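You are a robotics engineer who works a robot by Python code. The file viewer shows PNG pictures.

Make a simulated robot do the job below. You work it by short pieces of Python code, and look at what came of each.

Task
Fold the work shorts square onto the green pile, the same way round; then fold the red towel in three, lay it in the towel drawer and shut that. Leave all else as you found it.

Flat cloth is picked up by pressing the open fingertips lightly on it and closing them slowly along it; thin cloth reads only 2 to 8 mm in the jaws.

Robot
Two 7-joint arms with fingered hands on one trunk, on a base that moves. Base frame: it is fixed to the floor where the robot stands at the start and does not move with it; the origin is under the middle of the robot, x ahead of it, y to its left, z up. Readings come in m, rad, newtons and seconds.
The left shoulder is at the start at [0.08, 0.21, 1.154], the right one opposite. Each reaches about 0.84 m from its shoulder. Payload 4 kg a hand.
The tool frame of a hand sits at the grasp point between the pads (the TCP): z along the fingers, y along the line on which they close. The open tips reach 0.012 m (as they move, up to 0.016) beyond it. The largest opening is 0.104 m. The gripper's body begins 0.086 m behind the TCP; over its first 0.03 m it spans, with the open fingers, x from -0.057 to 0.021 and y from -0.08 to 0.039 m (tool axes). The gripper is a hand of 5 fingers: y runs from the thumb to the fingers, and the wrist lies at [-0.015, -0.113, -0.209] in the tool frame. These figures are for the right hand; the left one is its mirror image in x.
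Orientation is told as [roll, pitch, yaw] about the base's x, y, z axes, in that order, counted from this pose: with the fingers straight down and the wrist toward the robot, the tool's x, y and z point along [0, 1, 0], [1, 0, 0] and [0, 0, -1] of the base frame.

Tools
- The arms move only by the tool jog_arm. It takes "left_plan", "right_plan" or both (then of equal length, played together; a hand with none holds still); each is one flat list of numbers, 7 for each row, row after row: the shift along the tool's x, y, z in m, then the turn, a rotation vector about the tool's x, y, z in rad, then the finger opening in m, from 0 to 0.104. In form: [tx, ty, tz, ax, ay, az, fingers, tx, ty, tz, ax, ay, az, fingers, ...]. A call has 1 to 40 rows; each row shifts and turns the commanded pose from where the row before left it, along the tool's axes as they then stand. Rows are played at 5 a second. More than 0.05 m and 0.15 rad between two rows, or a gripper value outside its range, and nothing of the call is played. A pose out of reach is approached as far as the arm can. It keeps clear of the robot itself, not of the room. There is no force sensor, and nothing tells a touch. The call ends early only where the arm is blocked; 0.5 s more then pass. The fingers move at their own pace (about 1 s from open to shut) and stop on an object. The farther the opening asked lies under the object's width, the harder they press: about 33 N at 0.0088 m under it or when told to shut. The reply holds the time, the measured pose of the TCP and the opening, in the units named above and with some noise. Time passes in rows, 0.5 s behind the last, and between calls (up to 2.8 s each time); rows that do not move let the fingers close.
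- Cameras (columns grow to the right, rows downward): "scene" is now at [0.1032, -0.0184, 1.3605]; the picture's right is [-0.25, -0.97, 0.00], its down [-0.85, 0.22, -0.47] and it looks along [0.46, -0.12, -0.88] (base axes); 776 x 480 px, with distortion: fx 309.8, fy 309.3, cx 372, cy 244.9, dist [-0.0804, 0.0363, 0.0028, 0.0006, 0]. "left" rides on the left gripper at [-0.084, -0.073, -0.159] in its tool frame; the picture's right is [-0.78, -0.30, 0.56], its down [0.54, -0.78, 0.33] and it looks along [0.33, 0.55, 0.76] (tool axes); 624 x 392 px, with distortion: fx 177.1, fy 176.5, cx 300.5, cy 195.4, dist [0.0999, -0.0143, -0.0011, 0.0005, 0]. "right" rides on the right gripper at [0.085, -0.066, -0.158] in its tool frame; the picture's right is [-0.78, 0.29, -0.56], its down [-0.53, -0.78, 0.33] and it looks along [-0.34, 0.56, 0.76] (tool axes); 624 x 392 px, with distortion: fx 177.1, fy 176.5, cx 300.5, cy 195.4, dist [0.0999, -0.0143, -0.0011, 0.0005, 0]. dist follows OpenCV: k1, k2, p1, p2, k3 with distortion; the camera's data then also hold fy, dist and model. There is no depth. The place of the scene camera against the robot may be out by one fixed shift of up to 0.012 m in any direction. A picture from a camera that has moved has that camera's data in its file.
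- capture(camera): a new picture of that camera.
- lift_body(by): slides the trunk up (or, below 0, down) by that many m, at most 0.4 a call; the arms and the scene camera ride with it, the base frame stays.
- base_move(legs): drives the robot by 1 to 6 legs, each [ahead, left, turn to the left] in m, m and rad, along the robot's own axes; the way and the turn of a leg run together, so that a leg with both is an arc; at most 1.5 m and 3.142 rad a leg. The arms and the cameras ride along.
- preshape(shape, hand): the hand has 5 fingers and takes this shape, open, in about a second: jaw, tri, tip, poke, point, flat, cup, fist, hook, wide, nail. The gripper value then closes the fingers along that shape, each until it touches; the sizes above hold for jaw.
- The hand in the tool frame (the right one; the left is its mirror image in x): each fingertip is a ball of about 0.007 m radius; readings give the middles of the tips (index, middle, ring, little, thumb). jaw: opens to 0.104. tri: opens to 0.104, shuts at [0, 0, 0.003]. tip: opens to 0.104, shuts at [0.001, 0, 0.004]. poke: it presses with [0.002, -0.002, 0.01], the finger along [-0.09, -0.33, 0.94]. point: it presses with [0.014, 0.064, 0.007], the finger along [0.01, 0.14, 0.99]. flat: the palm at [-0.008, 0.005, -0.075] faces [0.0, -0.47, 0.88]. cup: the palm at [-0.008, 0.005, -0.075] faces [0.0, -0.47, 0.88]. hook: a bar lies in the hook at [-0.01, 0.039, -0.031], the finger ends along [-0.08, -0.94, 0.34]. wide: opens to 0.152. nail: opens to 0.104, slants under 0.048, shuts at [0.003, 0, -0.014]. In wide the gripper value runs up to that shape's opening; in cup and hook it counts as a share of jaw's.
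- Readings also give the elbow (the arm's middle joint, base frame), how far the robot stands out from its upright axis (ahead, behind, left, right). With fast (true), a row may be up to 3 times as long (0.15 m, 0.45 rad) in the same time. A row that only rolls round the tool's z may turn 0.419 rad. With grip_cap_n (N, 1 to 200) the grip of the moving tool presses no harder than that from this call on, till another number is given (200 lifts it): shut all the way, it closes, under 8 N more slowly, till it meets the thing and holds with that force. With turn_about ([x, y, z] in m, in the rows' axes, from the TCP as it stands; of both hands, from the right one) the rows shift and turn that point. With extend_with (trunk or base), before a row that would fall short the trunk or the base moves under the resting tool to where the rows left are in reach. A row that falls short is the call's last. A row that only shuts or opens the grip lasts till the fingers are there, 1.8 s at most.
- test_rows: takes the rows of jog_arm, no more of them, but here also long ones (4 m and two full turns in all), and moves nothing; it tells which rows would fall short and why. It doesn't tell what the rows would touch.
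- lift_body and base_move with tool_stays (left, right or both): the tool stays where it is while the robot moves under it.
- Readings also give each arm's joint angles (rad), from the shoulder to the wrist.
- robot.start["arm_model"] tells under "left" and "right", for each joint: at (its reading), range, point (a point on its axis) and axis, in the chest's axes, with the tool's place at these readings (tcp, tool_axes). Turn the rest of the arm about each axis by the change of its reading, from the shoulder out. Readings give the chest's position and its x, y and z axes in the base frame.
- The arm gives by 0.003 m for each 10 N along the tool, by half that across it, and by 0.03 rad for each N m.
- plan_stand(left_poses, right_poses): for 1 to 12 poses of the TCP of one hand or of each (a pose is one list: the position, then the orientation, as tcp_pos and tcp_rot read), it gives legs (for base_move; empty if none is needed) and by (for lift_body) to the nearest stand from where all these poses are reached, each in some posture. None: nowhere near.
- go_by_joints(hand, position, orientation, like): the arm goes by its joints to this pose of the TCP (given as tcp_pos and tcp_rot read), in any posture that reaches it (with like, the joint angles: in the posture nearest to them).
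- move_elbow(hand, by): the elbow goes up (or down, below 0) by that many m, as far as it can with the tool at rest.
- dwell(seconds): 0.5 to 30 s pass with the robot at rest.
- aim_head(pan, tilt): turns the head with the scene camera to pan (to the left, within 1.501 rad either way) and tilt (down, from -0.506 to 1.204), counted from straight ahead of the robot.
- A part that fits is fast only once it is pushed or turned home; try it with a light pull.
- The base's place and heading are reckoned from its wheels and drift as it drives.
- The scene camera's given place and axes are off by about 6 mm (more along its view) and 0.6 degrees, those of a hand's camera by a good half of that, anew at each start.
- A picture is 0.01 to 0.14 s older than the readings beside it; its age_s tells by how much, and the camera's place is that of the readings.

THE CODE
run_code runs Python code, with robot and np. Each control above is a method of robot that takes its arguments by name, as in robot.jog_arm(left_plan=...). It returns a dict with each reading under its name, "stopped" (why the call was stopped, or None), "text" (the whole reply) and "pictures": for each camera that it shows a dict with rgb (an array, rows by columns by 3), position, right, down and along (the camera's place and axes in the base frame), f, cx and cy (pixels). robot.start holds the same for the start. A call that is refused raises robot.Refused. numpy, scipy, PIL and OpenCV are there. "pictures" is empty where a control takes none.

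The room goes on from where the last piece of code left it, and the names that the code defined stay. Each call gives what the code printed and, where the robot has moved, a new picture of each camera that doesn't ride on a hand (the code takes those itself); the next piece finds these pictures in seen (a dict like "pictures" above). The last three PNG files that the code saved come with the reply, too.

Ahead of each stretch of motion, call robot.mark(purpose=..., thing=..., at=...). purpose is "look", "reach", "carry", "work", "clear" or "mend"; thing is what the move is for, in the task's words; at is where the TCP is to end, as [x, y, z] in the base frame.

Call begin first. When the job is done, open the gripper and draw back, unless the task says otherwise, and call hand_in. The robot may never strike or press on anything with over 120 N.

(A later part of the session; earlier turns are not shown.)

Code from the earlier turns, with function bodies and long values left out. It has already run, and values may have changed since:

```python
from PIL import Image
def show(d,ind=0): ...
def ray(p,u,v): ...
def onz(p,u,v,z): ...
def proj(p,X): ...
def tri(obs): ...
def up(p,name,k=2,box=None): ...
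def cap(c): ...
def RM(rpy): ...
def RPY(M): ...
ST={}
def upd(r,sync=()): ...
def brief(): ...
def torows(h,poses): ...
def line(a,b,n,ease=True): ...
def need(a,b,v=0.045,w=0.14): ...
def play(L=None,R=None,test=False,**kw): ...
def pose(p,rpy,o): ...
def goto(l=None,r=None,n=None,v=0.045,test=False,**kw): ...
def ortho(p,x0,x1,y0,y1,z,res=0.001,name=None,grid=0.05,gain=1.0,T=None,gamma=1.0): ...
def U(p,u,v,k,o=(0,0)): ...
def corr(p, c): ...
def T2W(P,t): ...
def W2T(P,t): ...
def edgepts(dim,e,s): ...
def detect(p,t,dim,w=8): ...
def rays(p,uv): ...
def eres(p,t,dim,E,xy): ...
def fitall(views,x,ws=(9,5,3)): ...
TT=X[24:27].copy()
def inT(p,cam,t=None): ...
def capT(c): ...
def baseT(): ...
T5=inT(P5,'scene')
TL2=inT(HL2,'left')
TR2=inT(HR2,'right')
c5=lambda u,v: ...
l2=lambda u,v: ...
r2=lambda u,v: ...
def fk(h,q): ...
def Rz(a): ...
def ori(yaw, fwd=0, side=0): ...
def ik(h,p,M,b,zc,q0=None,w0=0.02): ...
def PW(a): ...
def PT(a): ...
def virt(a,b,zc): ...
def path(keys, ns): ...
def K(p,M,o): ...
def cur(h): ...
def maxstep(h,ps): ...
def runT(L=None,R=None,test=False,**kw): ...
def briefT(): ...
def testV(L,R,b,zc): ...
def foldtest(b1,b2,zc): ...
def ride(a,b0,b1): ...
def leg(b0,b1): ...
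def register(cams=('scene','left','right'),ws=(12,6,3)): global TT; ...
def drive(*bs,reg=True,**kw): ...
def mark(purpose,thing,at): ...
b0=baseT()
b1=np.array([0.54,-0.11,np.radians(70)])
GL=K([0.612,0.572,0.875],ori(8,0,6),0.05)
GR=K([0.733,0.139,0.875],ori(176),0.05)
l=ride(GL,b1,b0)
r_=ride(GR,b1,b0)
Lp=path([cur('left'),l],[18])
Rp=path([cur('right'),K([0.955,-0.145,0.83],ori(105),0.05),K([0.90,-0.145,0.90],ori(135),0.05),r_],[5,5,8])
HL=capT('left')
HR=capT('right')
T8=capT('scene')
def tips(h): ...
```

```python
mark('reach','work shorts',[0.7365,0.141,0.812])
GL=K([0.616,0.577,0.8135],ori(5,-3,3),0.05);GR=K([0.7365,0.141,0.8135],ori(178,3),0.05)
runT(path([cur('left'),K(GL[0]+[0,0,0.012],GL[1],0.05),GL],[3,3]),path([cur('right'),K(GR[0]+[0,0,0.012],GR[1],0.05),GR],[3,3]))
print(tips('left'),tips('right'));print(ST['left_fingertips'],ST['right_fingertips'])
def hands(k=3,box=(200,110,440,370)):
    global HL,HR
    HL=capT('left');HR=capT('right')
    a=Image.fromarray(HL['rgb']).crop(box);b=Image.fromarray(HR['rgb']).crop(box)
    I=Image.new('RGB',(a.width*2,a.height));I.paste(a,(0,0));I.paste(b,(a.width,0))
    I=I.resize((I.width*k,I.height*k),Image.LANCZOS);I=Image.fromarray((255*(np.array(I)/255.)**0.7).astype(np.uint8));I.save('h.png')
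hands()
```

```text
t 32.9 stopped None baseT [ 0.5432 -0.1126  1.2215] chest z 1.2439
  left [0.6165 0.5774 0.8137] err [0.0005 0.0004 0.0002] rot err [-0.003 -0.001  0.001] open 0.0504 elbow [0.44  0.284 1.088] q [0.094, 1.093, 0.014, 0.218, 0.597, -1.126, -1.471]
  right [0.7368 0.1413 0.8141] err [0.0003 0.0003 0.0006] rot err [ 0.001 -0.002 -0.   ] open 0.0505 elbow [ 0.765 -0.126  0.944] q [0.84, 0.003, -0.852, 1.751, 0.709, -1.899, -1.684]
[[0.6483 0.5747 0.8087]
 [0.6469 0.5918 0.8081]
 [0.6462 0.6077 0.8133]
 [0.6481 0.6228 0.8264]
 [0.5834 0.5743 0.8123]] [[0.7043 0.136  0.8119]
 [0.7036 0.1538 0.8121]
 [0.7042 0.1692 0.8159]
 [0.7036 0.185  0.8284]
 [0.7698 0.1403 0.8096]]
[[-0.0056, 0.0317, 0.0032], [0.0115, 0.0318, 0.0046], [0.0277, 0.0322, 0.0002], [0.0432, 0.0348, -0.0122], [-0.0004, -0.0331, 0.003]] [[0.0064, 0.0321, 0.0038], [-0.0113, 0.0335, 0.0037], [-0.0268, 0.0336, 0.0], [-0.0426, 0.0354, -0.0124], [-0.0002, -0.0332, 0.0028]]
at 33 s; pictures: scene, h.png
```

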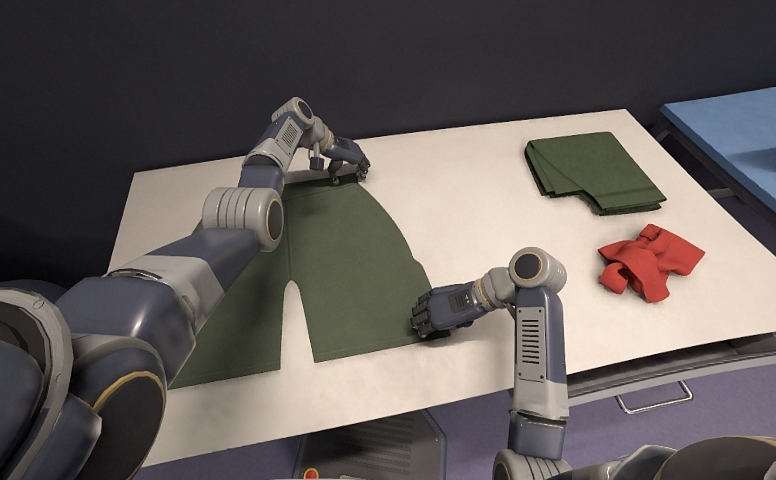

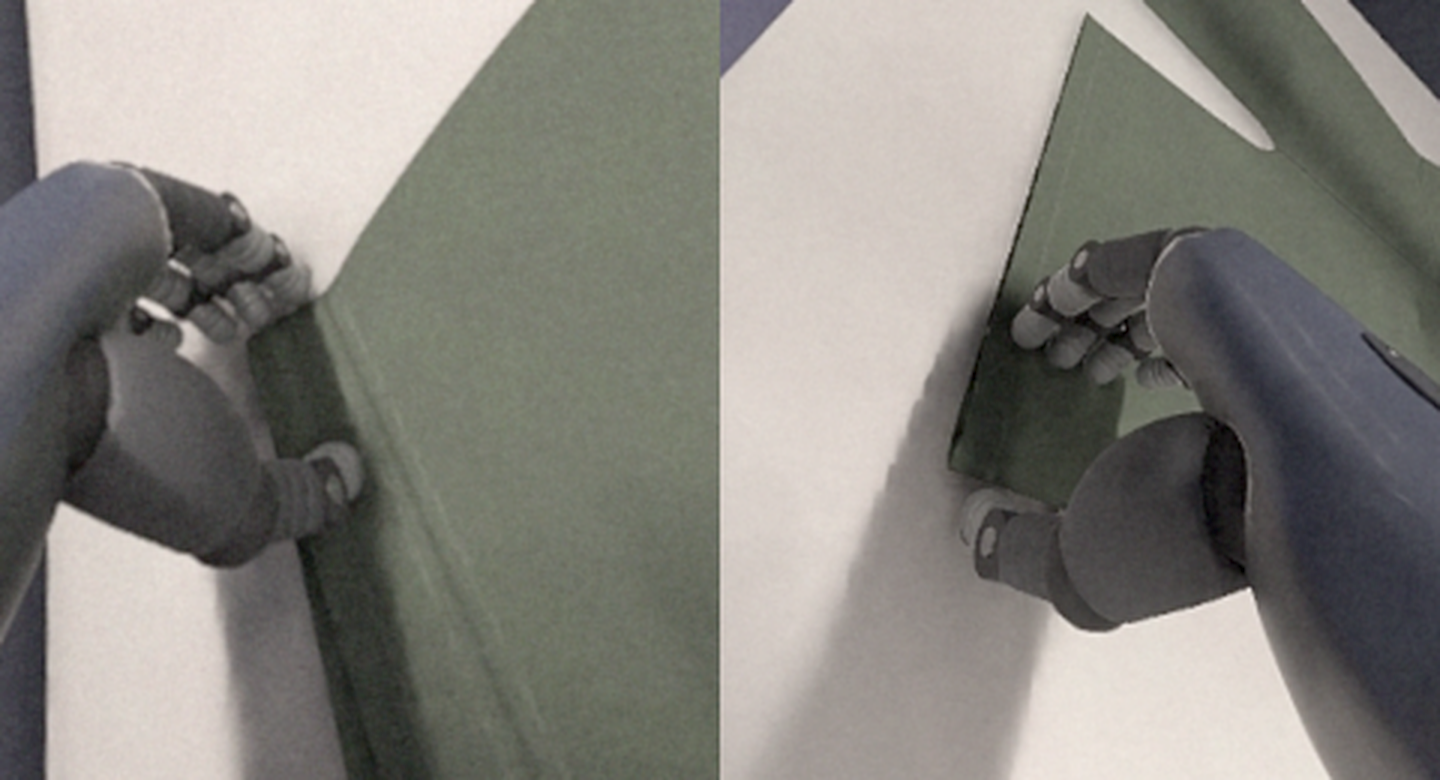

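```python
def shift(h,d,o=None):
    a=cur(h);return K(a[0]+np.array(d),a[1],a[2] if o is None else o)
runT(line(cur('left'),shift('left',[0,0,-0.004]),2),line(cur('right'),shift('right',[0,0,-0.005]),2))
print(tips('left'),tips('right'));print(ST['left_fingertips'],ST['right_fingertips']);hands()
```

```text
t 33.6 stopped None baseT [ 0.5432 -0.1126  1.2215] chest z 1.2441
  left [0.6168 0.5774 0.8132] err [0.0008 0.0004 0.0037] rot err [-0.01  -0.    -0.002] open 0.0505 elbow [0.44  0.286 1.09 ] q [0.096, 1.1, 0.019, 0.197, 0.602, -1.114, -1.484]
  right [0.7369 0.1409 0.8132] err [ 0.0004 -0.0001  0.0047] rot err [ 0.012 -0.004 -0.001] open 0.0508 elbow [ 0.765 -0.126  0.944] q [0.834, 0.003, -0.855, 1.751, 0.696, -1.894, -1.684]
[[0.6486 0.5748 0.8084]
 [0.6472 0.5918 0.8079]
 [0.6464 0.6078 0.8131]
 [0.6482 0.6228 0.8262]
 [0.5837 0.5742 0.8116]] [[0.7044 0.1356 0.8107]
 [0.7037 0.1533 0.8109]
 [0.7042 0.1688 0.8147]
 [0.7035 0.1846 0.8272]
 [0.7699 0.14   0.8091]]
[[-0.0056, 0.0317, 0.0032], [0.0115, 0.0318, 0.0046], [0.0277, 0.0322, 0.0002], [0.0432, 0.0348, -0.0122], [-0.0004, -0.0331, 0.003]] [[0.0064, 0.0321, 0.0038], [-0.0113, 0.0335, 0.0037], [-0.0268, 0.0336, 0.0], [-0.0426, 0.0354, -0.0124], [-0.0002, -0.0332, 0.0028]]
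at 34 s; pictures: scene, h.png
```

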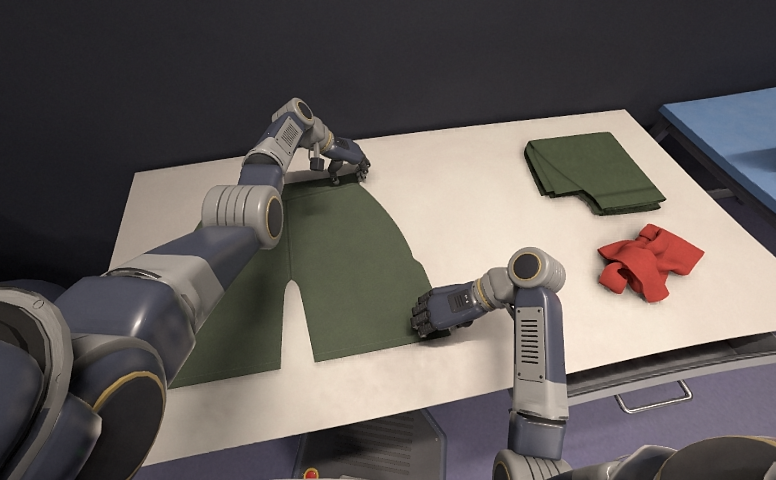

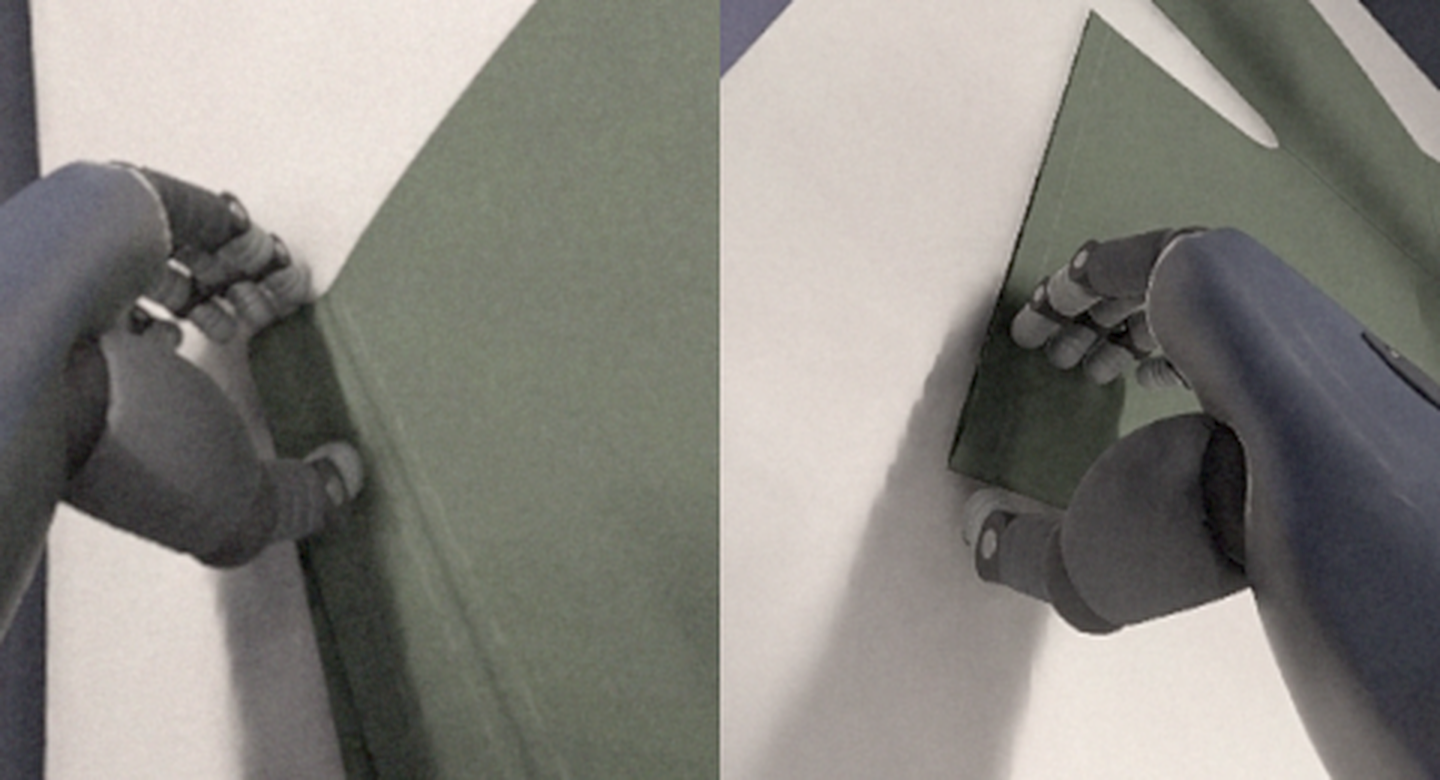

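```python
mark('work','work shorts',[0.7365,0.141,0.812])
Lp=line(cur('left'),shift('left',[0.002,0,0.0],0.0),10,False);Rp=line(cur('right'),shift('right',[0.002,0,0.0005],0.0),10,False)
runT(Lp+[Lp[-1]],Rp+[Rp[-1]])
print(tips('left'),tips('right'));print(ST['left_fingertips'],ST['right_fingertips']);hands()
```

```text
t 39.4 stopped None baseT [ 0.5432 -0.1126  1.2215] chest z 1.2439
  left [0.6171 0.5783 0.8124] err [-0.0009  0.0013  0.0029] rot err [-0.001  0.002 -0.001] open 0.0 elbow [0.441 0.287 1.092] q [0.093, 1.108, 0.016, 0.183, 0.597, -1.107, -1.48]
  right [0.7378 0.141  0.8125] err [-0.0007  0.      0.0035] rot err [-0.002 -0.005 -0.001] open 0.008 elbow [ 0.765 -0.125  0.944] q [0.841, 0.003, -0.846, 1.742, 0.71, -1.897, -1.696]
[[0.6248 0.5729 0.8078]
 [0.6217 0.5904 0.809 ]
 [0.6161 0.6067 0.8135]
 [0.6169 0.6207 0.8264]
 [0.6194 0.581  0.8126]] [[0.7244 0.1331 0.809 ]
 [0.7252 0.1534 0.8089]
 [0.7307 0.1683 0.8123]
 [0.7297 0.1852 0.8255]
 [0.7382 0.139  0.8131]]
[[-0.0062, 0.0074, 0.0039], [0.0115, 0.0058, 0.0037], [0.0284, 0.0015, 0.0004], [0.043, 0.0028, -0.0119], [0.0026, 0.0025, -0.0002]] [[0.0084, 0.0129, 0.0042], [-0.0119, 0.0128, 0.0044], [-0.027, 0.008, 0.0008], [-0.0439, 0.0103, -0.0122], [0.002, -0.0005, -0.0006]]
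at 39 s; pictures: scene, h.png
```

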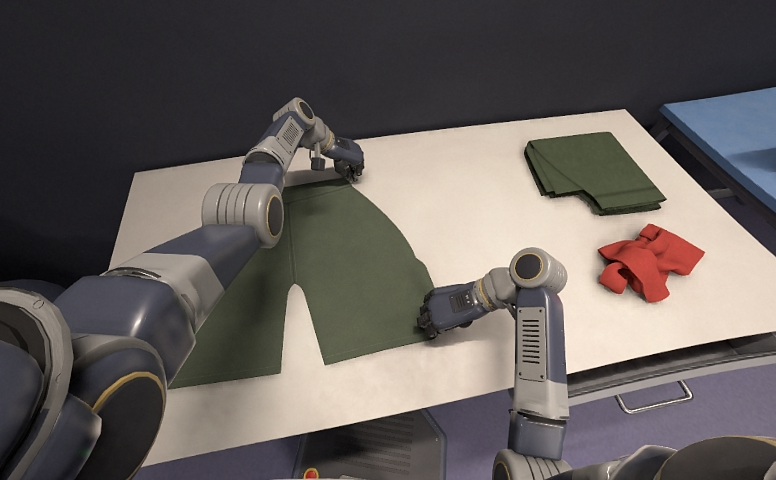

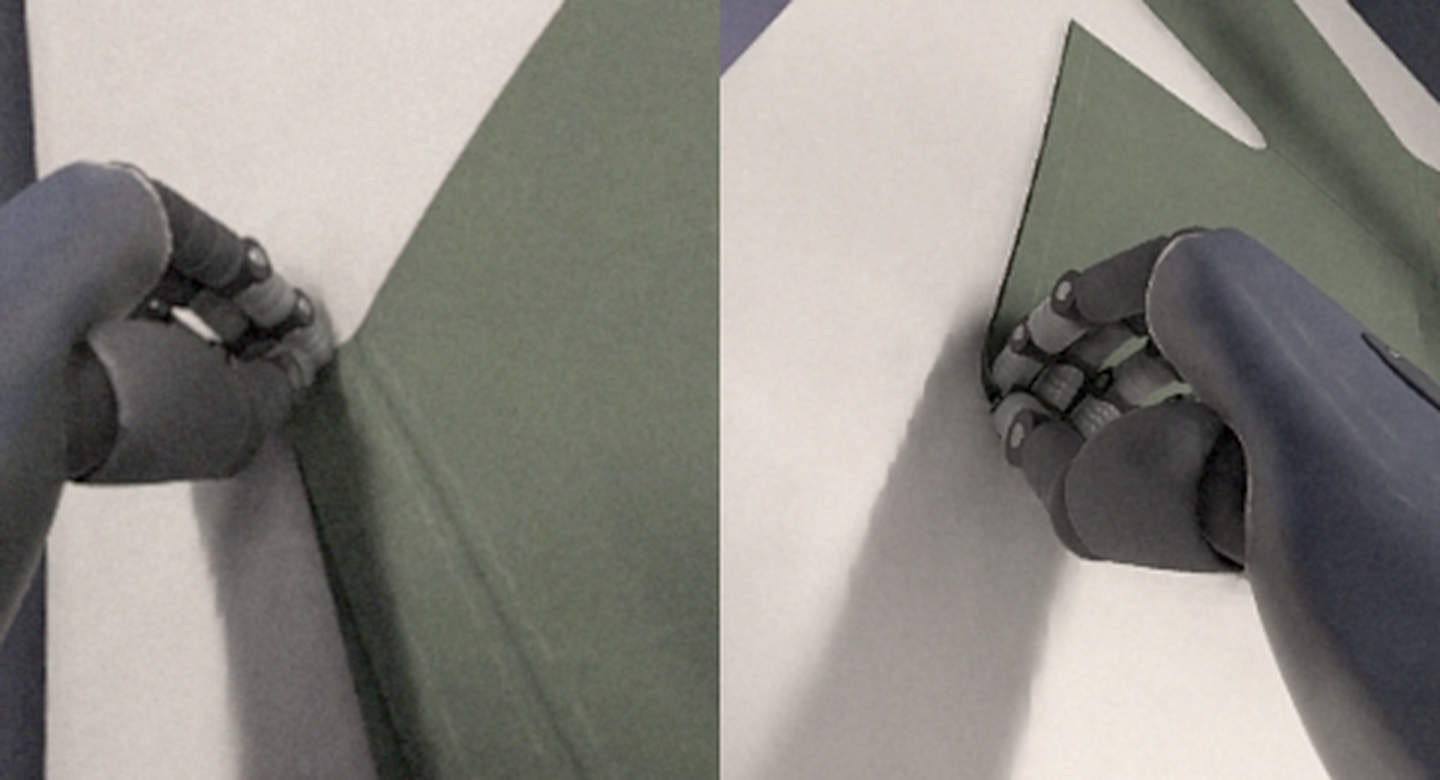

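```python
mark('work','work shorts',[0.60,0.141,1.0])
runT(path([cur('left'),K([0.602,0.575,0.865],ori(8,0,5),0)],[4]),path([cur('right'),K([0.725,0.143,0.875],ori(178,0),0)],[4]))
print(ST['left_fingertips'],ST['right_fingertips']);hands()
```

```text
t 41.4 stopped None baseT [ 0.5432 -0.1126  1.2215] chest z 1.2438
  left [0.6016 0.5754 0.8649] err [-0.0004  0.0004 -0.0001] rot err [ 0.002 -0.     0.005] open 0.0 elbow [0.427 0.261 1.052] q [0.127, 0.942, 0.016, 0.644, 0.583, -1.311, -1.332]
  right [0.7258 0.1439 0.8753] err [0.0008 0.0009 0.0003] rot err [-0.    -0.002 -0.001] open 0.0041 elbow [ 0.798 -0.11   0.944] q [0.738, 0.119, -0.885, 1.92, 0.808, -1.976, -1.405]
[[-0.0061, 0.0032, 0.0039], [0.0123, 0.0042, 0.0047], [0.0278, 0.0037, 0.0007], [0.0434, 0.0049, -0.0125], [0.0031, 0.0042, -0.0001]] [[0.0059, 0.0131, 0.0031], [-0.0112, 0.0095, 0.0034], [-0.0269, 0.0049, -0.0006], [-0.0427, 0.0075, -0.0123], [0.0004, 0.0021, -0.0013]]
at 41 s; pictures: scene, h.png
```

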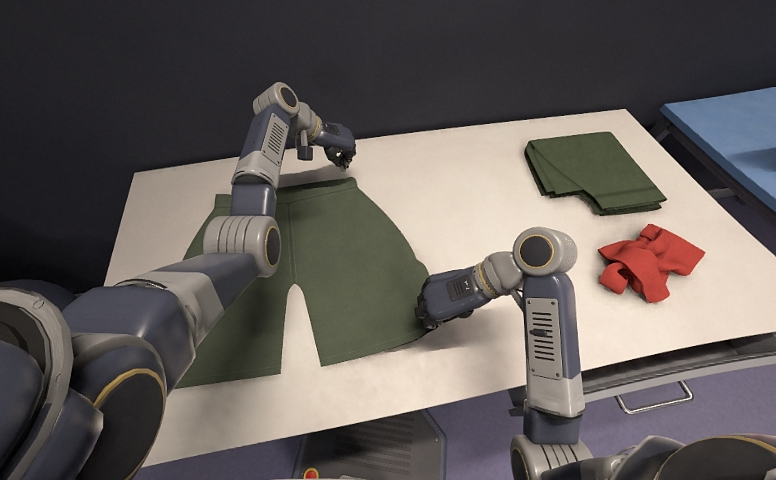

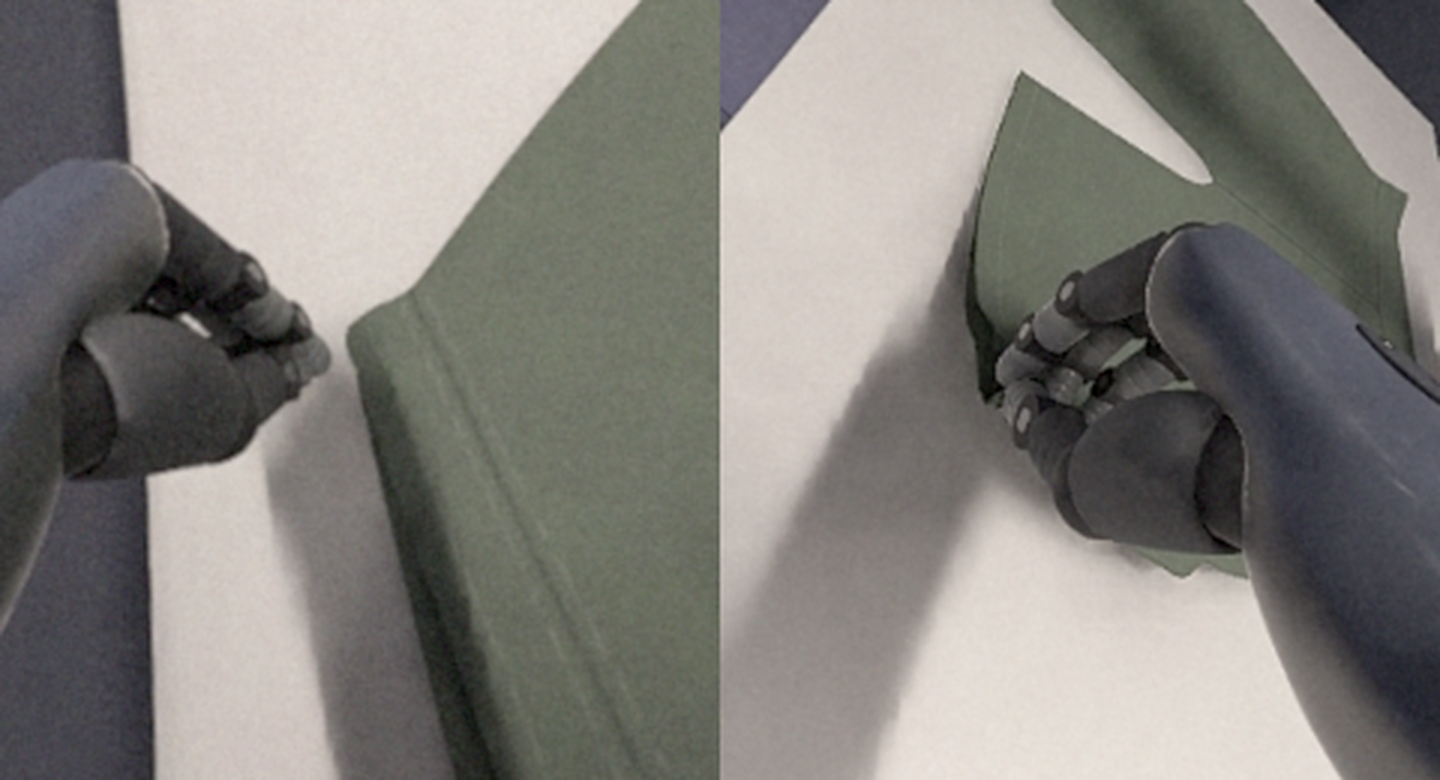

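```python
T9=capT('scene')
a=ortho(HL,0.45,0.75,0.42,0.68,0.808,0.0005,gamma=0.7,grid=0.02);b=ortho(T9,0.45,0.75,0.42,0.68,0.808,0.0005,gamma=0.7,grid=0.02)
def side(*ims,name='o1.png'):
    I=Image.new('RGB',(sum(i.width for i in ims),max(i.height for i in ims)));x=0
    for i in ims:I.paste(i,(x,0));x+=i.width
    I.save(name)
side(a,b)
ortho(T9,0.05,0.95,-0.05,0.7,0.808,0.001,'o2.png')
```

```text
at 43 s; pictures: o1.png, o2.png
```

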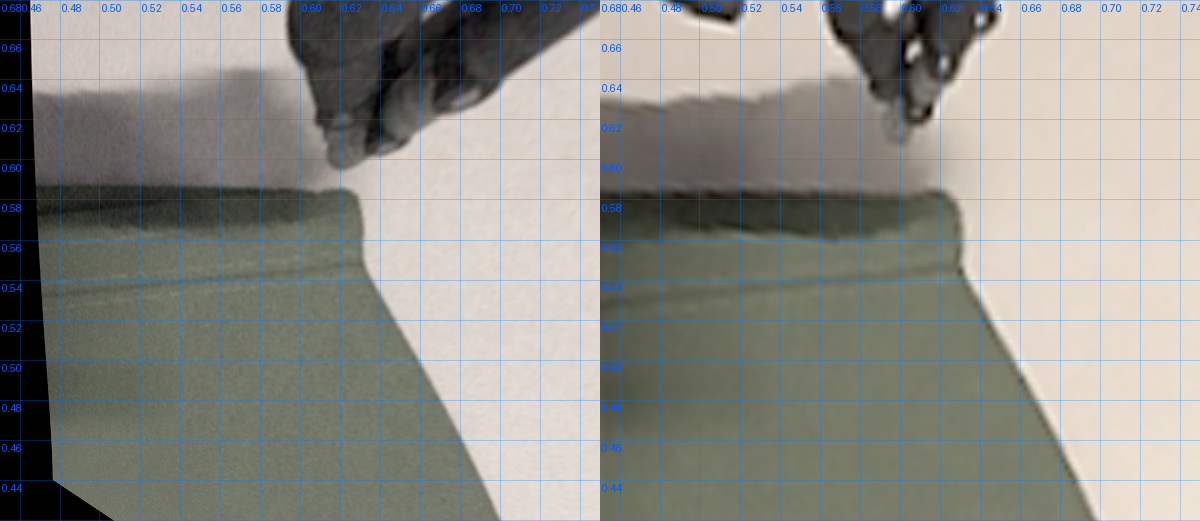

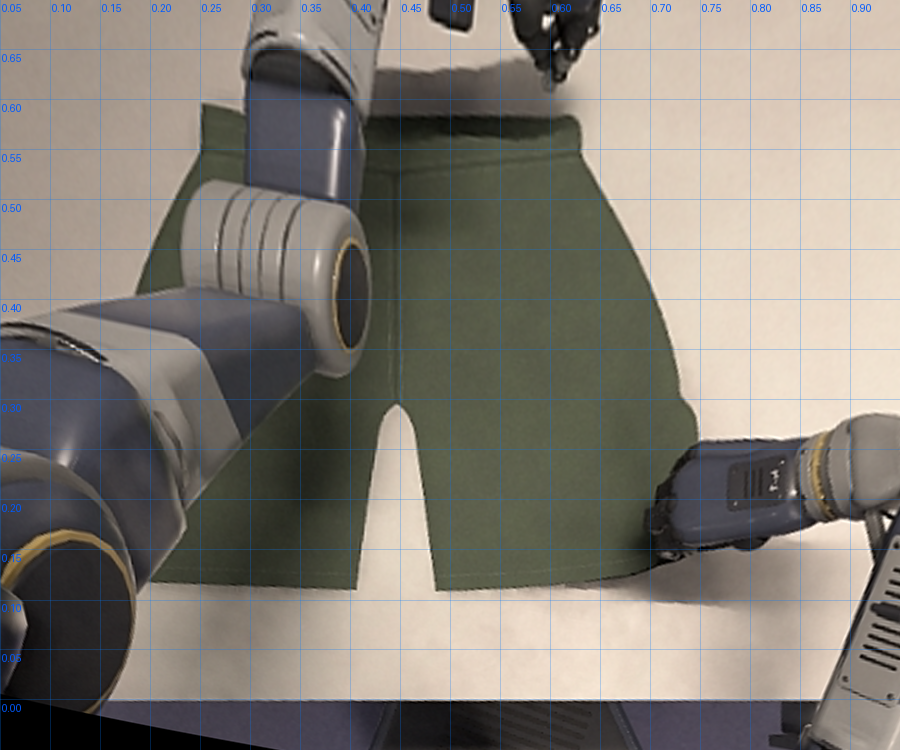

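```python
mark('mend','work shorts',[0.585,0.549,0.812])
G=K([0.607,0.549,0.8095],ori(5,-2,2),0.062)
runT(L=path([cur('left'),K(G[0]+[0,0.003,0.028],G[1],0.062),G],[4,4]))
print(tips('left'));hands();import shutil;shutil.copy('h.png','h0.png')
Lp=line(cur('left'),K([0.587,0.549,0.8095],ori(5,0,2),0.0),12,False)
runT(L=Lp+[Lp[-1]])
print(tips('left'),ST['left_fingertips']);hands()
```

```text
t 45.6 stopped None baseT [ 0.5432 -0.1126  1.2215] chest z 1.2439
  left [0.6071 0.5497 0.8128] err [0.0001 0.0007 0.0033] rot err [-0.004  0.002 -0.001] open 0.0618 elbow [0.429 0.254 1.044] q [0.106, 0.911, 0.01, 0.536, 0.593, -1.253, -1.396]
  right [0.7254 0.1431 0.8752] err [0.0004 0.0001 0.0002] rot err [-0.002 -0.002 -0.001] open 0.0041 elbow [ 0.798 -0.111  0.945] q [0.738, 0.117, -0.887, 1.918, 0.806, -1.976, -1.407]
[[0.6444 0.5474 0.8074]
 [0.6441 0.5642 0.8088]
 [0.6435 0.5803 0.8128]
 [0.6453 0.596  0.8244]
 [0.5683 0.5464 0.8108]]
t 48.7 stopped None baseT [ 0.5432 -0.1126  1.2215] chest z 1.2438
  left [0.588  0.5491 0.8119] err [0.001  0.0001 0.0024] rot err [-0.003 -0.002  0.002] open 0.0095 elbow [0.419 0.25  1.038] q [0.15, 0.881, 0.031, 0.572, 0.621, -1.29, -1.449]
  right [0.7257 0.1432 0.8752] err [0.0007 0.0002 0.0002] rot err [-0.002 -0.002 -0.001] open 0.0041 elbow [ 0.798 -0.111  0.944] q [0.738, 0.117, -0.887, 1.918, 0.806, -1.976, -1.407]
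[[0.6035 0.5463 0.8073]
 [0.5997 0.5607 0.8091]
 [0.5953 0.5775 0.8126]
 [0.5955 0.591  0.826 ]
 [0.586  0.5462 0.813 ]] [[-0.0043, 0.0152, 0.0045], [0.0105, 0.0127, 0.0032], [0.0277, 0.0097, 0.0002], [0.0416, 0.0111, -0.0127], [-0.0027, -0.0022, -0.0012]]
at 49 s; pictures: scene, h0.png, h.png
```

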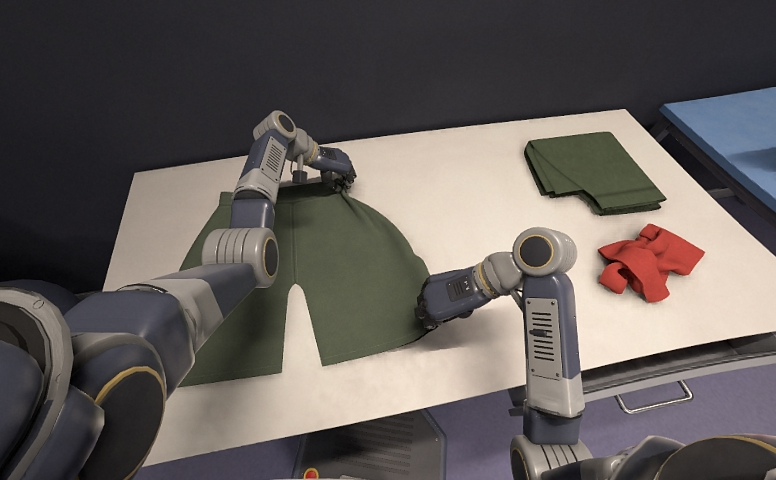

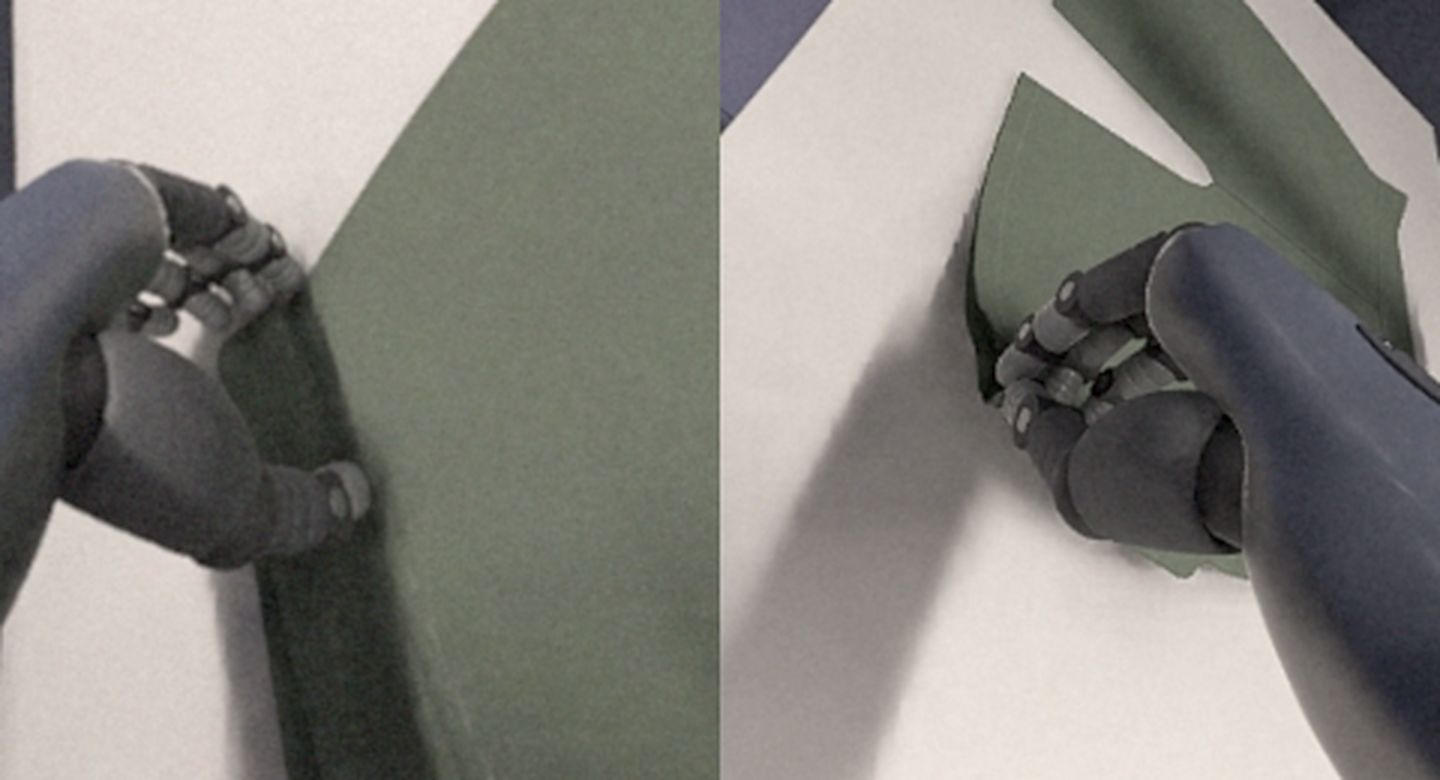

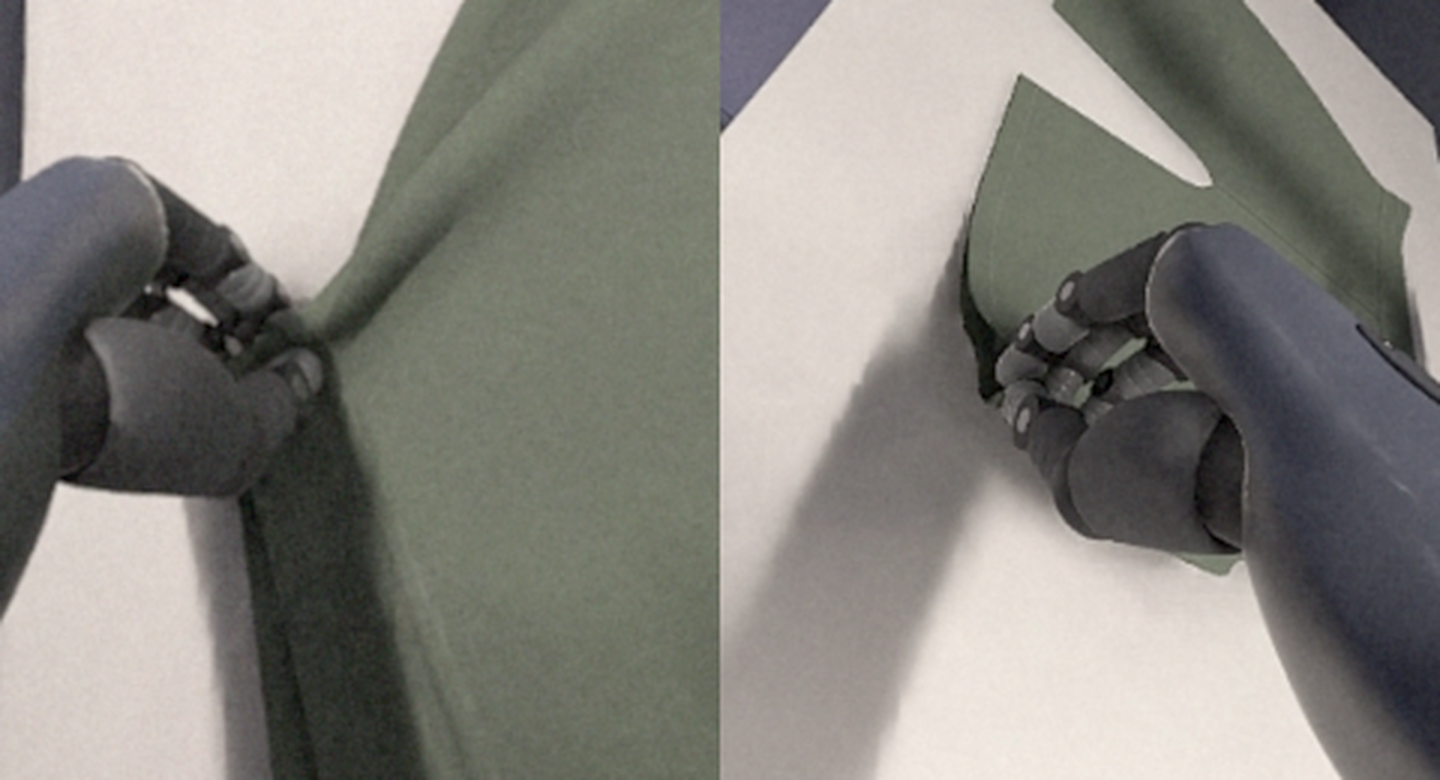

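```python
Lm=K([0.53,0.549,0.905],ori(8,10,6),0);Rm=K([0.555,0.143,1.015],ori(176,-8),0)
Le=K([0.305,0.552,0.835],ori(8,28,10),0);Re=K([0.165,0.14,0.835],ori(176,-25),0)
for sh in (0.15,0.17,0.2):
    b=baseT()-[sh,0,0];d=np.array([-sh,0,0])
    print(sh);testV([K(Lm[0]+d,Lm[1],0)]+path([K(Lm[0]+d,Lm[1],0),Le],[8]),[K(Rm[0]+d,Rm[1],0)]+path([K(Rm[0]+d,Rm[1],0),Re],[8]),b,1.2438)
Lp=path([cur('left'),K([0.58,0.549,0.855],ori(6,2,3),0),Lm],[5,7]);Rp=path([cur('right'),K([0.675,0.143,0.945],ori(177,-2),0),Rm],[5,7])
runT(Lp,Rp,test=True)
```

```text
0.15
every row is in reach

0.17
every row is in reach

0.2
every row is in reach

(np.float64(0.0135), np.float64(0.03)) (np.float64(0.0265), np.float64(0.02))
every row is in reach
left fingertips at the last pose, as now bent (base frame): [[-0.22, 0.704, 0.902], [-0.225, 0.725, 0.905], [-0.235, 0.74, 0.908], [-0.237, 0.753, 0.923], [-0.234, 0.709, 0.906]]
right fingertips at the last pose, as now bent (base frame): [[-0.2, 0.302, 1.009], [-0.197, 0.319, 1.01], [-0.193, 0.334, 1.014], [-0.196, 0.35, 1.026], [-0.19, 0.306, 1.016]]
at 50 s; pictures: scene
```

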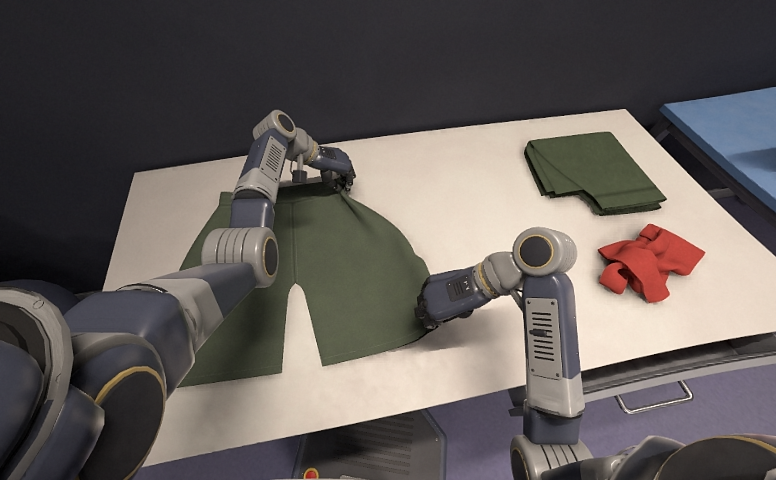

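```python
mark('work','work shorts',Rm[0])
runT(Lp,Rp);hands(2,(130,20,500,390))
```

```text
t 53.3 stopped None baseT [ 0.5432 -0.1126  1.2215] chest z 1.2432
  left [0.5293 0.5489 0.9052] err [-0.0007 -0.0001  0.0002] rot err [-0.    -0.002  0.   ] open 0.0041 elbow [0.392 0.229 1.014] q [0.274, 0.766, 0.113, 1.012, 0.719, -1.545, -1.408]
  right [0.5548 0.1434 1.015 ] err [-0.0002  0.0004  0.    ] rot err [0.003 0.003 0.004] open 0.0041 elbow [0.854 0.095 1.037] q [-0.035, 0.848, -1.002, 2.007, 1.094, -1.78, -0.192]
at 53 s; pictures: scene, h.png
```

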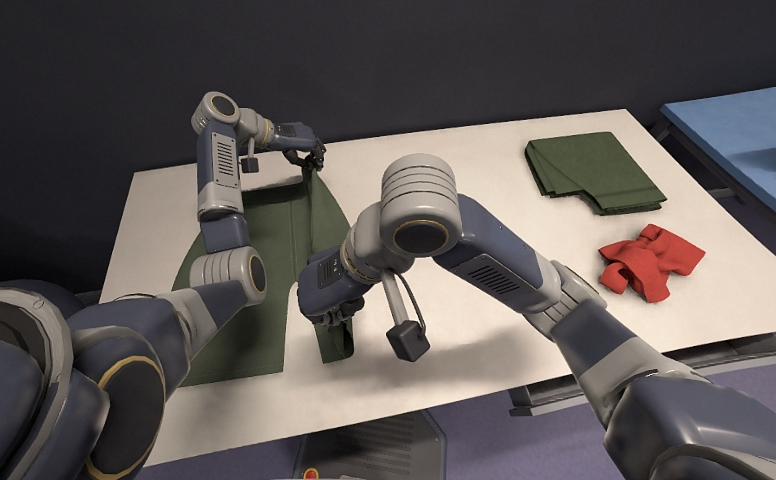

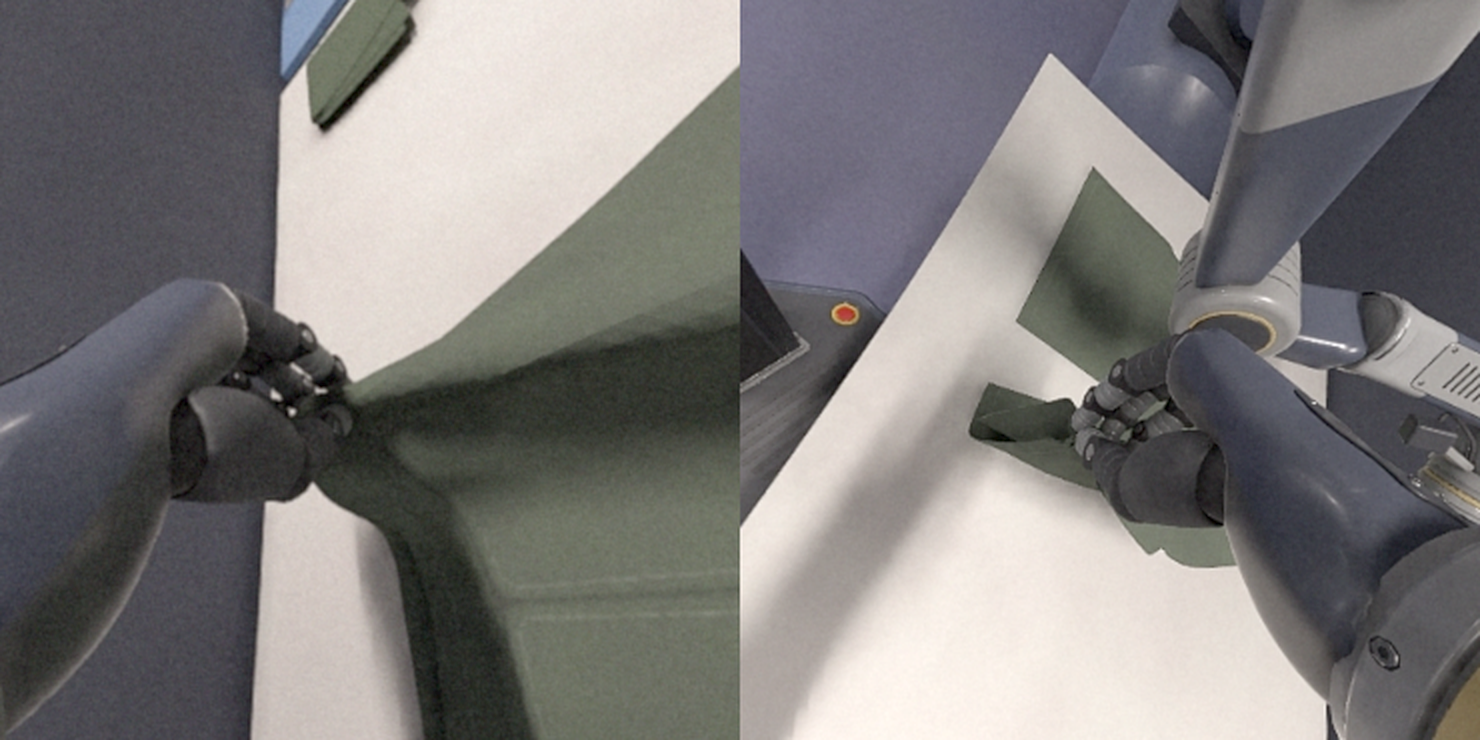

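```python
mark('work','work shorts',[0.385,0.143,1.015])
b=baseT();drive([b[0]-0.17,b[1],np.degrees(b[2])],reg=False)
hands(2,(130,20,500,390));briefT()
```

```text
legs [[-0.058, 0.16, 0.0]] stopped None odo baseT [ 0.3757 -0.1123  1.2215]
t 55.3 stopped None baseT [ 0.3757 -0.1123  1.2215] chest z 1.2432
  left [0.361  0.5491 0.9049] err [0. 0. 0.] rot err [0. 0. 0.] open 0.0041 elbow [0.224 0.229 1.013] q [0.274, 0.766, 0.113, 1.011, 0.719, -1.543, -1.408]
  right [0.386  0.1435 1.0149] err [0. 0. 0.] rot err [0. 0. 0.] open 0.0041 elbow [0.685 0.094 1.037] q [-0.035, 0.848, -1.004, 2.007, 1.094, -1.78, -0.192]
at 55 s; pictures: scene, h.png
```

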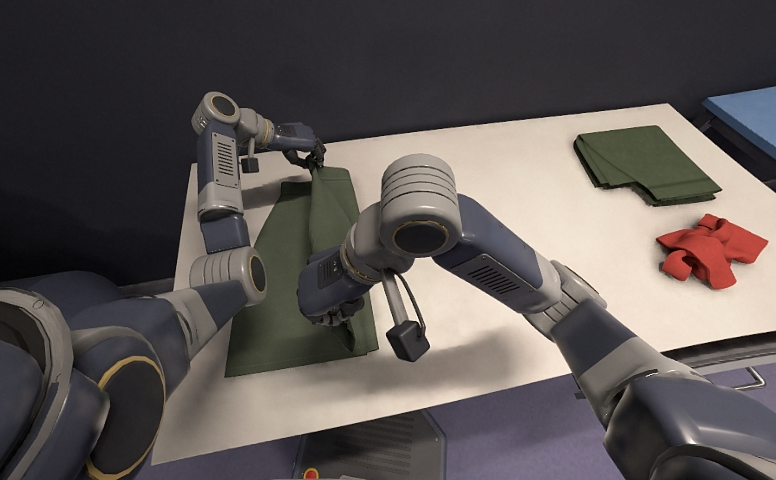

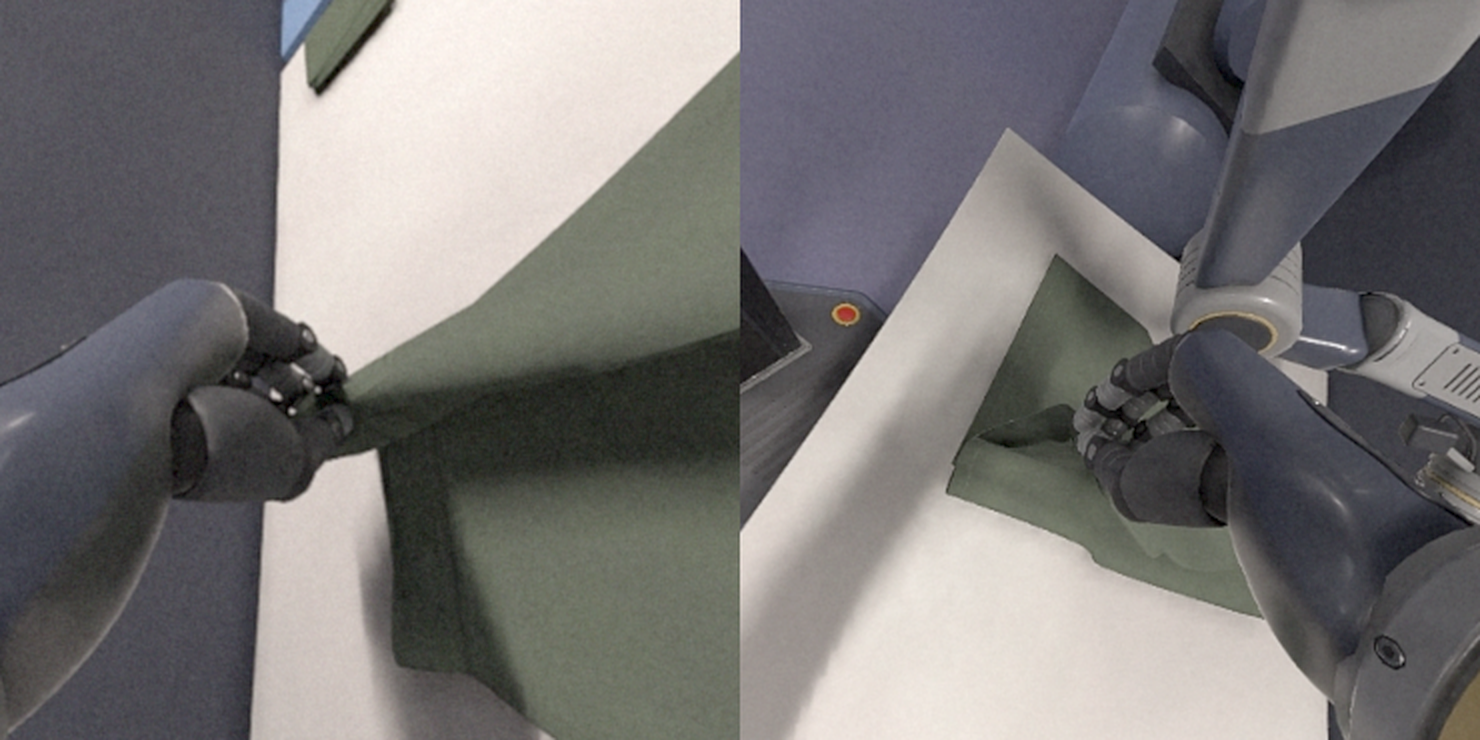

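```python
register();briefT()
Ta=capT('scene');hands(2,(130,20,500,390))
side(ortho(Ta,0.05,0.6,0.05,0.7,0.808,0.001,gamma=0.7),ortho(HR,0.05,0.6,0.05,0.7,0.808,0.001,gamma=0.7),ortho(HL,0.05,0.6,0.05,0.7,0.808,0.001,gamma=0.7))
up(Ta,'c.png',4,(200,140,420,390));up(HL,'l.png',2)
```

```text
register: change [-0.001   0.0003  0.0008] n [[41, 18, 56, 11], [0, 2, 48, 0], [21, 0, 3, 11]] med 0.119
baseT [ 0.3767 -0.113   1.2207] 69.9
t 55.3 stopped None baseT [ 0.3767 -0.113   1.2207] chest z 1.2432
  left [0.3625 0.5485 0.9049] err [0. 0. 0.] rot err [0. 0. 0.] open 0.0041 elbow [0.225 0.228 1.013] q [0.274, 0.766, 0.113, 1.011, 0.719, -1.543, -1.408]
  right [0.3871 0.1428 1.0149] err [0. 0. 0.] rot err [0. 0. 0.] open 0.0041 elbow [0.686 0.094 1.037] q [-0.035, 0.848, -1.004, 2.007, 1.094, -1.78, -0.192]
at 56 s; pictures: o1.png, c.png, l.png
```

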